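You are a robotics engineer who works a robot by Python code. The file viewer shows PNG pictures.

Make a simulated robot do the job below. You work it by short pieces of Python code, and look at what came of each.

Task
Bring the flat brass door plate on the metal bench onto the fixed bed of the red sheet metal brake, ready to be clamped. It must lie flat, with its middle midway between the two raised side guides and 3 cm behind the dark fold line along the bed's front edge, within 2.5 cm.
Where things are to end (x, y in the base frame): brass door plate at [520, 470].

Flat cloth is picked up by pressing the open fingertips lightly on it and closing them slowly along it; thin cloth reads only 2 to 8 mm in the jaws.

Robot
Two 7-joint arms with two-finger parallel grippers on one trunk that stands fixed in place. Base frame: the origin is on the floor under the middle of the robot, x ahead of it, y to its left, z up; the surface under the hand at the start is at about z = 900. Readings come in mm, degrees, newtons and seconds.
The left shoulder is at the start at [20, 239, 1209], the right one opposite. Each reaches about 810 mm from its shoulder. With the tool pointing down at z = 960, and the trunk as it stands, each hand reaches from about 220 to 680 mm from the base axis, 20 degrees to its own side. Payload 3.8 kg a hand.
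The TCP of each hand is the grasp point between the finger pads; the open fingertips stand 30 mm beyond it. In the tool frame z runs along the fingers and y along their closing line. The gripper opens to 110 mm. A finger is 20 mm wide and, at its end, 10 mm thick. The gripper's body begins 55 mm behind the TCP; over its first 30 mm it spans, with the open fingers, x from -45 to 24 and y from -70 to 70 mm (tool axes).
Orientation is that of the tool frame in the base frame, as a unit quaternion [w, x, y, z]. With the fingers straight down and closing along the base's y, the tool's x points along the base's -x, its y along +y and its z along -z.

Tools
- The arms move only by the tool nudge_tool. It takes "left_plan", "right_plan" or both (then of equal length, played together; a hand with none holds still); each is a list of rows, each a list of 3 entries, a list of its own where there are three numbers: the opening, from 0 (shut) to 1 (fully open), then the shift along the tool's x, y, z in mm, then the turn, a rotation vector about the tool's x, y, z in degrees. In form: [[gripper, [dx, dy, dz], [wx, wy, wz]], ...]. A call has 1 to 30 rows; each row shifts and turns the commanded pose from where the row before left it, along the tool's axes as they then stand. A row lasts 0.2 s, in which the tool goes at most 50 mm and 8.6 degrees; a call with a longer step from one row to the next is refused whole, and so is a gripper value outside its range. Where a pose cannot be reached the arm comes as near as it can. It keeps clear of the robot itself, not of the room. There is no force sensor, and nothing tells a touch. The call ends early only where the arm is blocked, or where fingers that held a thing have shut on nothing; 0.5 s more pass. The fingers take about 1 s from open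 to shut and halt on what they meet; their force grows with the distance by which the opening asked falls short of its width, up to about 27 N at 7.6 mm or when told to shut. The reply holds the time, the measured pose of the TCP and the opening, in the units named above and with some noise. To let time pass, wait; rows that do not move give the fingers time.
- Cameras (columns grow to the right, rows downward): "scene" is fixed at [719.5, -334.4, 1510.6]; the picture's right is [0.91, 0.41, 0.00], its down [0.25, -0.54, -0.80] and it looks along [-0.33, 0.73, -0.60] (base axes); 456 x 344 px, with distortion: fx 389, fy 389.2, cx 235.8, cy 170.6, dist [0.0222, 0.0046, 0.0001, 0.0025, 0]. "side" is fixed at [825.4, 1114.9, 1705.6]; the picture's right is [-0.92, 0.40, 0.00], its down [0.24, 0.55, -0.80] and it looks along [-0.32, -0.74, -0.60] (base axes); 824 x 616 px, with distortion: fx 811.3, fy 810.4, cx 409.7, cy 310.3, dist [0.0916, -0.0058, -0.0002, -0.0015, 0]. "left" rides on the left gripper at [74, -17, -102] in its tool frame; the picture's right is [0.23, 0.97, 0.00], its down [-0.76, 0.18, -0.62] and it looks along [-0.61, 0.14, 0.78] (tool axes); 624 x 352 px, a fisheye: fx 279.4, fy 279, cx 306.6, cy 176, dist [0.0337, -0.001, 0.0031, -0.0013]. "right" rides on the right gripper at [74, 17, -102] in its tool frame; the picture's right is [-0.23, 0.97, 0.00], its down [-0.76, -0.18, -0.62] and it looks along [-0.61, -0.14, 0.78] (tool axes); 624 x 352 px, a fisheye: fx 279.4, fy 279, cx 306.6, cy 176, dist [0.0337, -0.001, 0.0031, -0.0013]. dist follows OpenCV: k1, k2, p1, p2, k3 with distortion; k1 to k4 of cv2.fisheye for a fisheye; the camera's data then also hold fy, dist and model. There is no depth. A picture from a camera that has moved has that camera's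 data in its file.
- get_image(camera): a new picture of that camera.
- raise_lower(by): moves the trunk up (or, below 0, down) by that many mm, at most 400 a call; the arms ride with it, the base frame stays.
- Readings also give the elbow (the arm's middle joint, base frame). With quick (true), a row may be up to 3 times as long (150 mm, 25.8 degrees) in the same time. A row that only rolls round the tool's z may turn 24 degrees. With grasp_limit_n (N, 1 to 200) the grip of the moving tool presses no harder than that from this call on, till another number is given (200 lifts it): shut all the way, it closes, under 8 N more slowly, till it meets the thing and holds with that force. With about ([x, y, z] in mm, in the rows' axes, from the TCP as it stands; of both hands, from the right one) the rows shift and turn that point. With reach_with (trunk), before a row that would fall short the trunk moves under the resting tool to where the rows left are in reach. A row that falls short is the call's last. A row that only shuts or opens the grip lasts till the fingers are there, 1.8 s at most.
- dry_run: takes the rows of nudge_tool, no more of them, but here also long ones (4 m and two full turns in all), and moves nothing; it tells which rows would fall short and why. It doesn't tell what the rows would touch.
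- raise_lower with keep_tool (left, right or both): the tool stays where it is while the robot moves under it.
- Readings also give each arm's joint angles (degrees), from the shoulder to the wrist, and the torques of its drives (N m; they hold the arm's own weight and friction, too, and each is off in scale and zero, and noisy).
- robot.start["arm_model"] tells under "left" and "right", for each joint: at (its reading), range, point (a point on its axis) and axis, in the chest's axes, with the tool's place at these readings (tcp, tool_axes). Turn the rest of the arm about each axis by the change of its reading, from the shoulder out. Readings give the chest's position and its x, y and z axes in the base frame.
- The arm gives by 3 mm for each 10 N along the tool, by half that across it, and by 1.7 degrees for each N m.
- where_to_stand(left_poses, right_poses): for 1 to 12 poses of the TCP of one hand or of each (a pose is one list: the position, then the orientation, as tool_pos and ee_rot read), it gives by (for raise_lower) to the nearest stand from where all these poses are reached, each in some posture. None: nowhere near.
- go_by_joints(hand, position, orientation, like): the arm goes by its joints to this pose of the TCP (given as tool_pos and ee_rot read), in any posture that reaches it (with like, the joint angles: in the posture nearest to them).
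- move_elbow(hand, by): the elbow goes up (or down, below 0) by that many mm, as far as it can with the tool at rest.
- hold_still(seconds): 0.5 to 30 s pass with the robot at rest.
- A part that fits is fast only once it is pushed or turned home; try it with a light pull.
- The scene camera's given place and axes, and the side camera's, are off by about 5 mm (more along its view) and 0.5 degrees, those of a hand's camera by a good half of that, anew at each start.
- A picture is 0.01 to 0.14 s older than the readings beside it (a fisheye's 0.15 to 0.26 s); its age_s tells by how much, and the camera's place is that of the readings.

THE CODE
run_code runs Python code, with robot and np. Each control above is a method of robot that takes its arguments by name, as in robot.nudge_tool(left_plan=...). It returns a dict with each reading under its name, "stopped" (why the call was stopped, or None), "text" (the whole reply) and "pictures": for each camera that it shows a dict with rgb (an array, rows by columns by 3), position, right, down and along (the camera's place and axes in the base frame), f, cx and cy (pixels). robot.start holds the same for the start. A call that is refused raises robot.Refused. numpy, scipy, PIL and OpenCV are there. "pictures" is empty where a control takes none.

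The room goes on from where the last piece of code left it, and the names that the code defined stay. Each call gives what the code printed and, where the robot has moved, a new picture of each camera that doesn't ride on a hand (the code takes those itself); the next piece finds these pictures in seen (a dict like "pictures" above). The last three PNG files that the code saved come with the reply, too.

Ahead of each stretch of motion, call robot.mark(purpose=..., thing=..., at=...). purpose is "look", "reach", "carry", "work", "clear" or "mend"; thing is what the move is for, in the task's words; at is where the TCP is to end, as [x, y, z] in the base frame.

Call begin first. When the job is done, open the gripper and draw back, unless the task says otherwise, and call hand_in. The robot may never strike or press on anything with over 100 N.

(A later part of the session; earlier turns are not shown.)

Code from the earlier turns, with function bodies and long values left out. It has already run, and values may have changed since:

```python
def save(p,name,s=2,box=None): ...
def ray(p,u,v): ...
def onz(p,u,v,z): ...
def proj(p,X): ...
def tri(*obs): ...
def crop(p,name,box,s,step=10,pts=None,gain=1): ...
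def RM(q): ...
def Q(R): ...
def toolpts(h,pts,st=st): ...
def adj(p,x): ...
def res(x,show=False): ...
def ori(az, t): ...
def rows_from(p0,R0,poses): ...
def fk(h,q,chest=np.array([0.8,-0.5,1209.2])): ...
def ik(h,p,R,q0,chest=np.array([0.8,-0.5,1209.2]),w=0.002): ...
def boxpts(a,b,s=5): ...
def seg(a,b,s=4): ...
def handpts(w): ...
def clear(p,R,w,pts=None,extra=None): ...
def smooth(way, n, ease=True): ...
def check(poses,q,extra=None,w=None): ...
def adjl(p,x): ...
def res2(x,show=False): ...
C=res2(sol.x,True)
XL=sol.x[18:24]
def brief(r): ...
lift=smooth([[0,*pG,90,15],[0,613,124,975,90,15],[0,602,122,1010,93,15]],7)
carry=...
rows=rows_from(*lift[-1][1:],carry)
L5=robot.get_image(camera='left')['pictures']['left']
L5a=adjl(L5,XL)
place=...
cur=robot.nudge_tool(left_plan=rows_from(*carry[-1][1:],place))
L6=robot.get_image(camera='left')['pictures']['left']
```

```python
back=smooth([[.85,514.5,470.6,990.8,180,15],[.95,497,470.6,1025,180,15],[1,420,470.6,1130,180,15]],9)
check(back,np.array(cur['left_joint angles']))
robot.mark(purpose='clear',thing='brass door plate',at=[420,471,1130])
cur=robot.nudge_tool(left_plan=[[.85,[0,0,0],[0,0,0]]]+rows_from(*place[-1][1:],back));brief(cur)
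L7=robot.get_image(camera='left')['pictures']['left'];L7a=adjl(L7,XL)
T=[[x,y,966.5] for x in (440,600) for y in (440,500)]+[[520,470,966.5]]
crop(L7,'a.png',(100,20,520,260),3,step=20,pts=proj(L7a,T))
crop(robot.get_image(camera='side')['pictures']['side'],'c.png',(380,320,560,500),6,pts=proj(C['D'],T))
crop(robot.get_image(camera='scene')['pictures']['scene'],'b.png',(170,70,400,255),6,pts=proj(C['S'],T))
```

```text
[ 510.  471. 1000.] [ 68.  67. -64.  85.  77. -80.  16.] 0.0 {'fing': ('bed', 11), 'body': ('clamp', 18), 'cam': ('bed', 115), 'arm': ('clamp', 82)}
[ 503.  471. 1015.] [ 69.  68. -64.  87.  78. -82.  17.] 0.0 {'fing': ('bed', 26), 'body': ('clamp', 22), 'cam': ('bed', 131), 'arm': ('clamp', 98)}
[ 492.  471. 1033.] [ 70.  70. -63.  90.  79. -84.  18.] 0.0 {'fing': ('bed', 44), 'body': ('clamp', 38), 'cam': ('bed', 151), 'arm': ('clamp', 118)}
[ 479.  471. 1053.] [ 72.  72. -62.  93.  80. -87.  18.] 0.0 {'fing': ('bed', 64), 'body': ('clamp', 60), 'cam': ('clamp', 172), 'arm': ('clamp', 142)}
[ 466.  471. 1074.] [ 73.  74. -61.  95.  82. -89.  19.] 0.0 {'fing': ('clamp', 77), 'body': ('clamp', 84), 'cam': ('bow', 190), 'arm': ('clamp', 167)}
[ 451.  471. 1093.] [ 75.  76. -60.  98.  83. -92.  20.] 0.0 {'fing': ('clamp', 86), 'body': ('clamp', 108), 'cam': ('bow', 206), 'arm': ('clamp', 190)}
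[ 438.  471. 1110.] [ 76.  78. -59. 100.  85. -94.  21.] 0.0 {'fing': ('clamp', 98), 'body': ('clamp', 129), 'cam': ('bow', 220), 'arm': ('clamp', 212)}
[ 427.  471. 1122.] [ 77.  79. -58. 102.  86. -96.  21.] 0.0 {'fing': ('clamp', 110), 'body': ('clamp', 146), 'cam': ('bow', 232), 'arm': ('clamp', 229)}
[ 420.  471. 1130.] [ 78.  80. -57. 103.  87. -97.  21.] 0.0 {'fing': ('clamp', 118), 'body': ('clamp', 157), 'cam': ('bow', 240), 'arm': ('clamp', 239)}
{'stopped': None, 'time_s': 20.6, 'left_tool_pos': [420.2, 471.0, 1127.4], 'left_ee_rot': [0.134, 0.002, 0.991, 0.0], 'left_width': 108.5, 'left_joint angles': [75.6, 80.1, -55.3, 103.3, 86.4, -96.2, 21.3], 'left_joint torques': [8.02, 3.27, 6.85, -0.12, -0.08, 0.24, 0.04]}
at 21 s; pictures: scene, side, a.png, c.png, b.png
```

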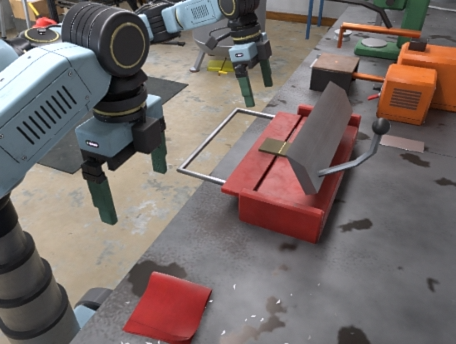

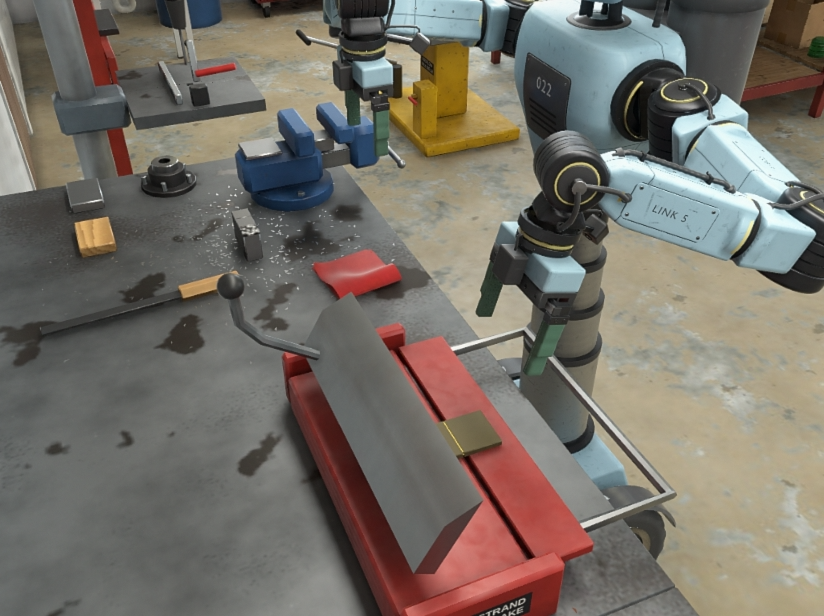

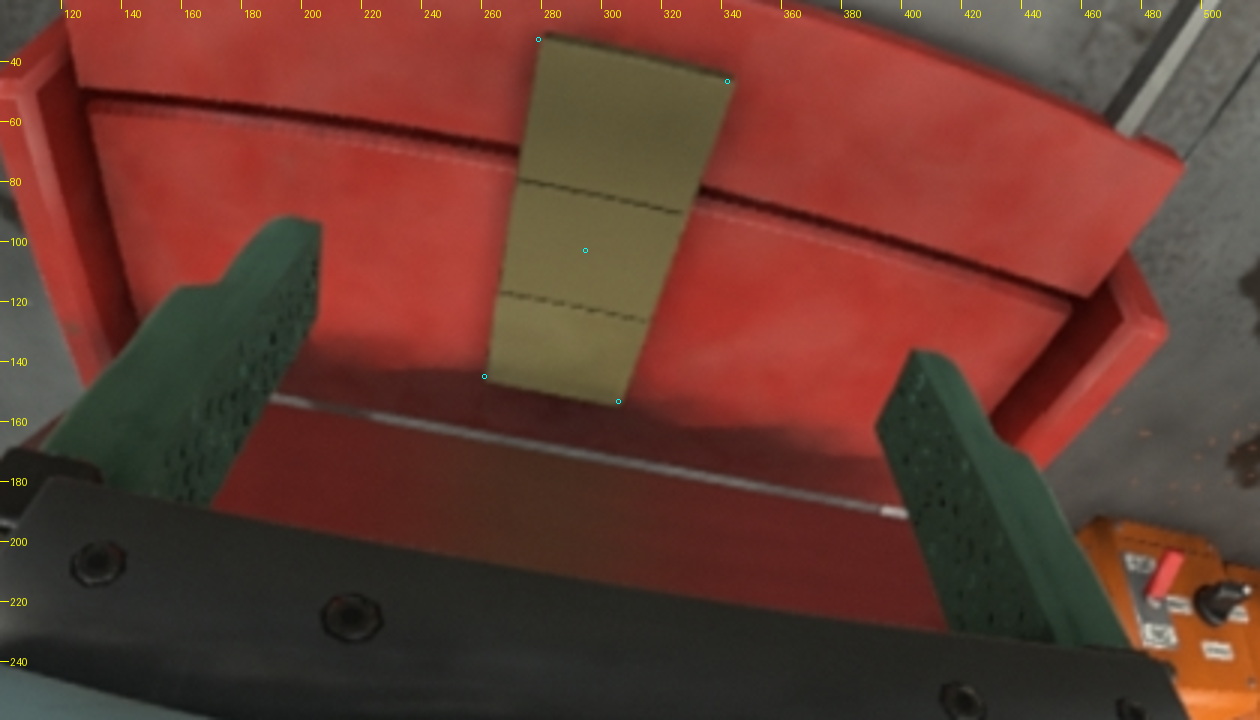

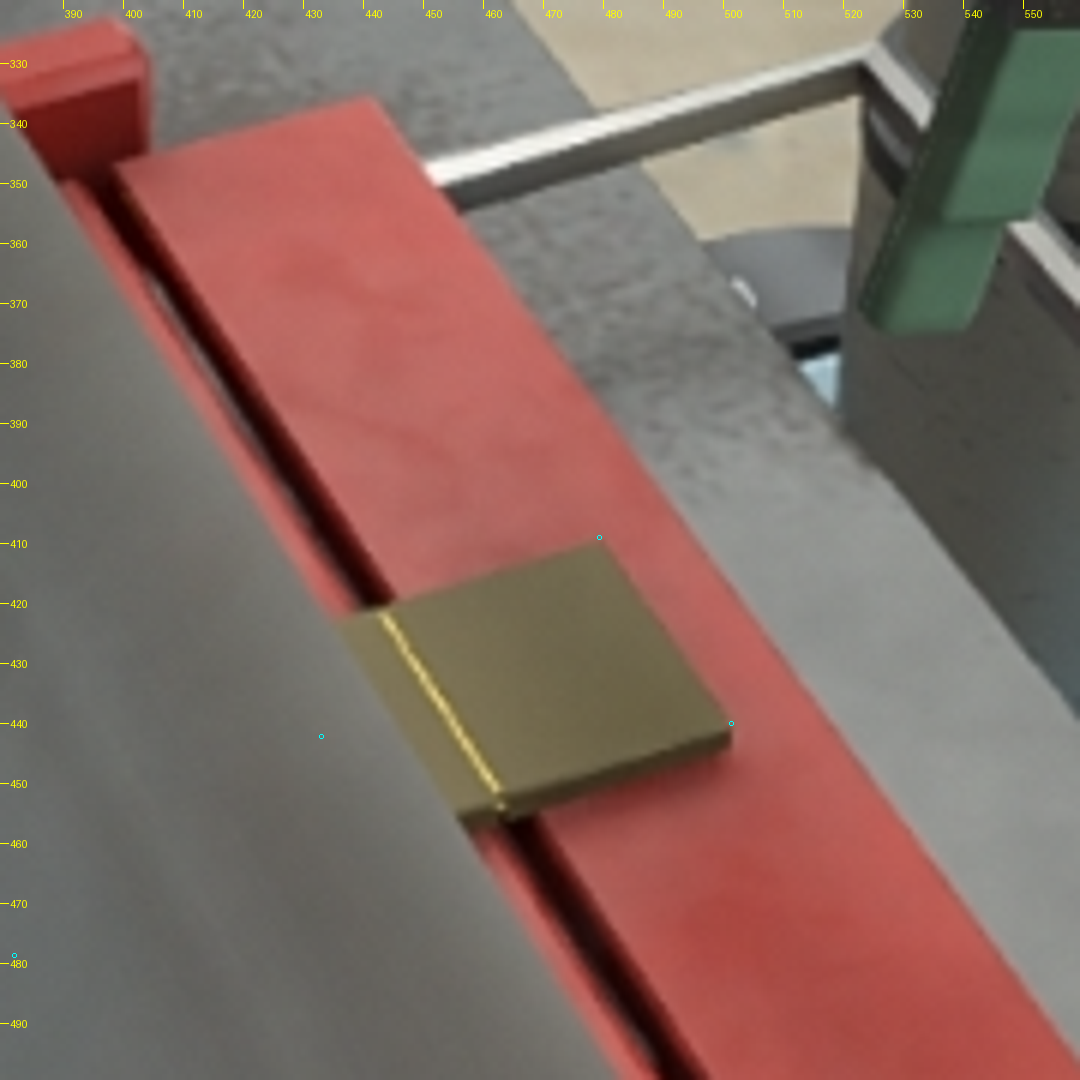

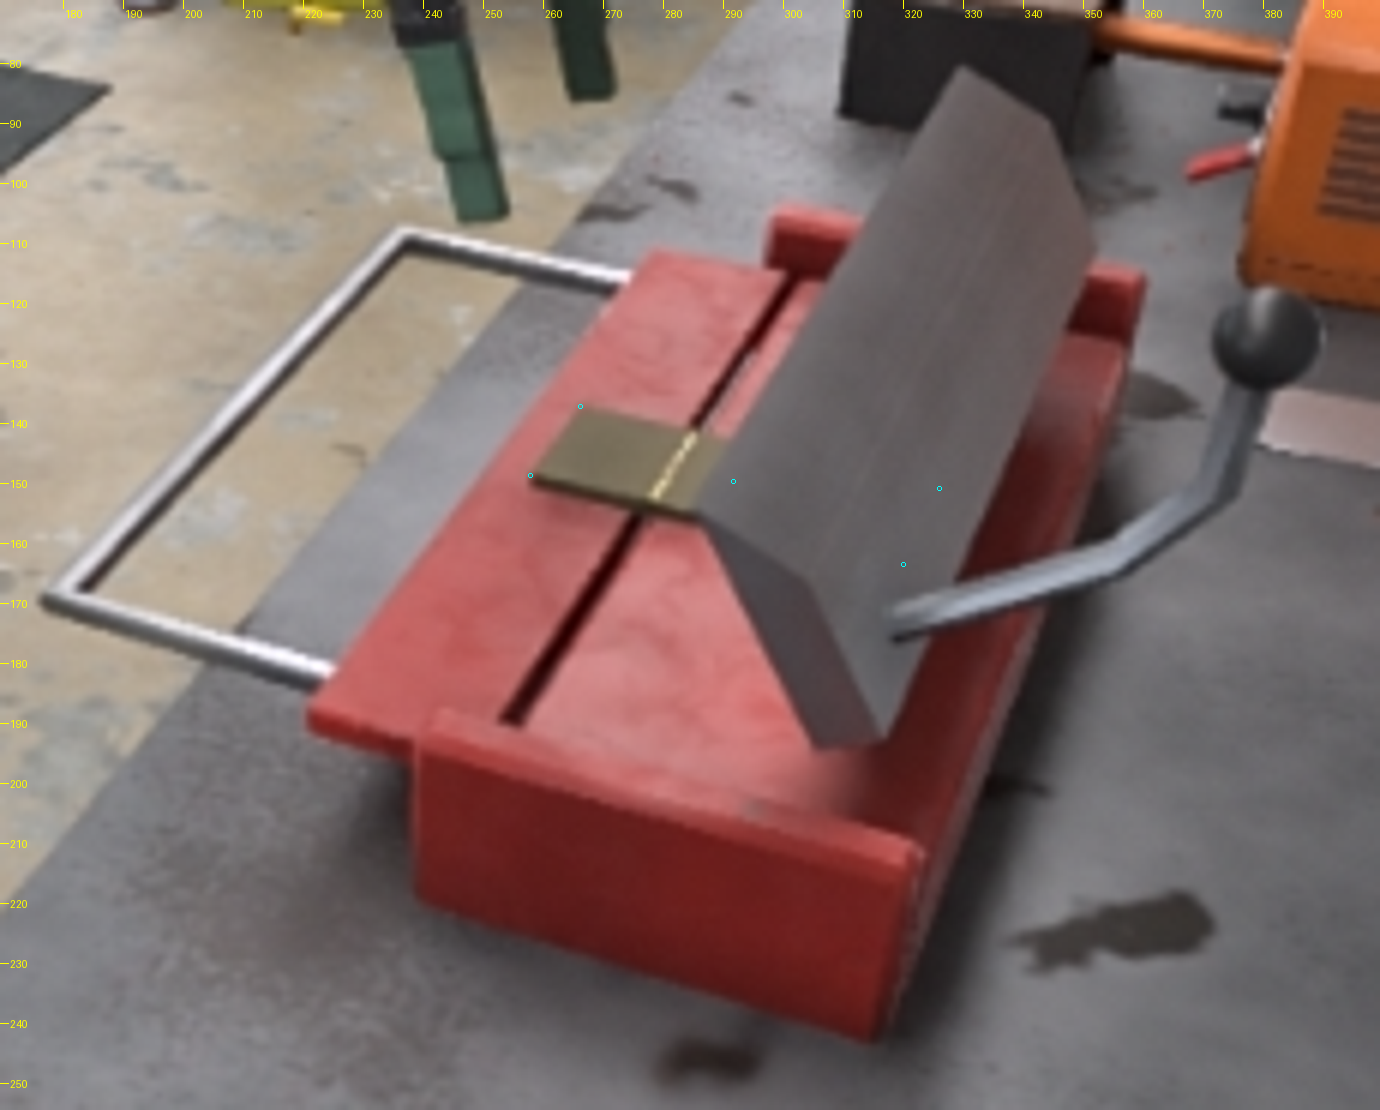

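Request:
hand_in()

```text
Handed in.
```

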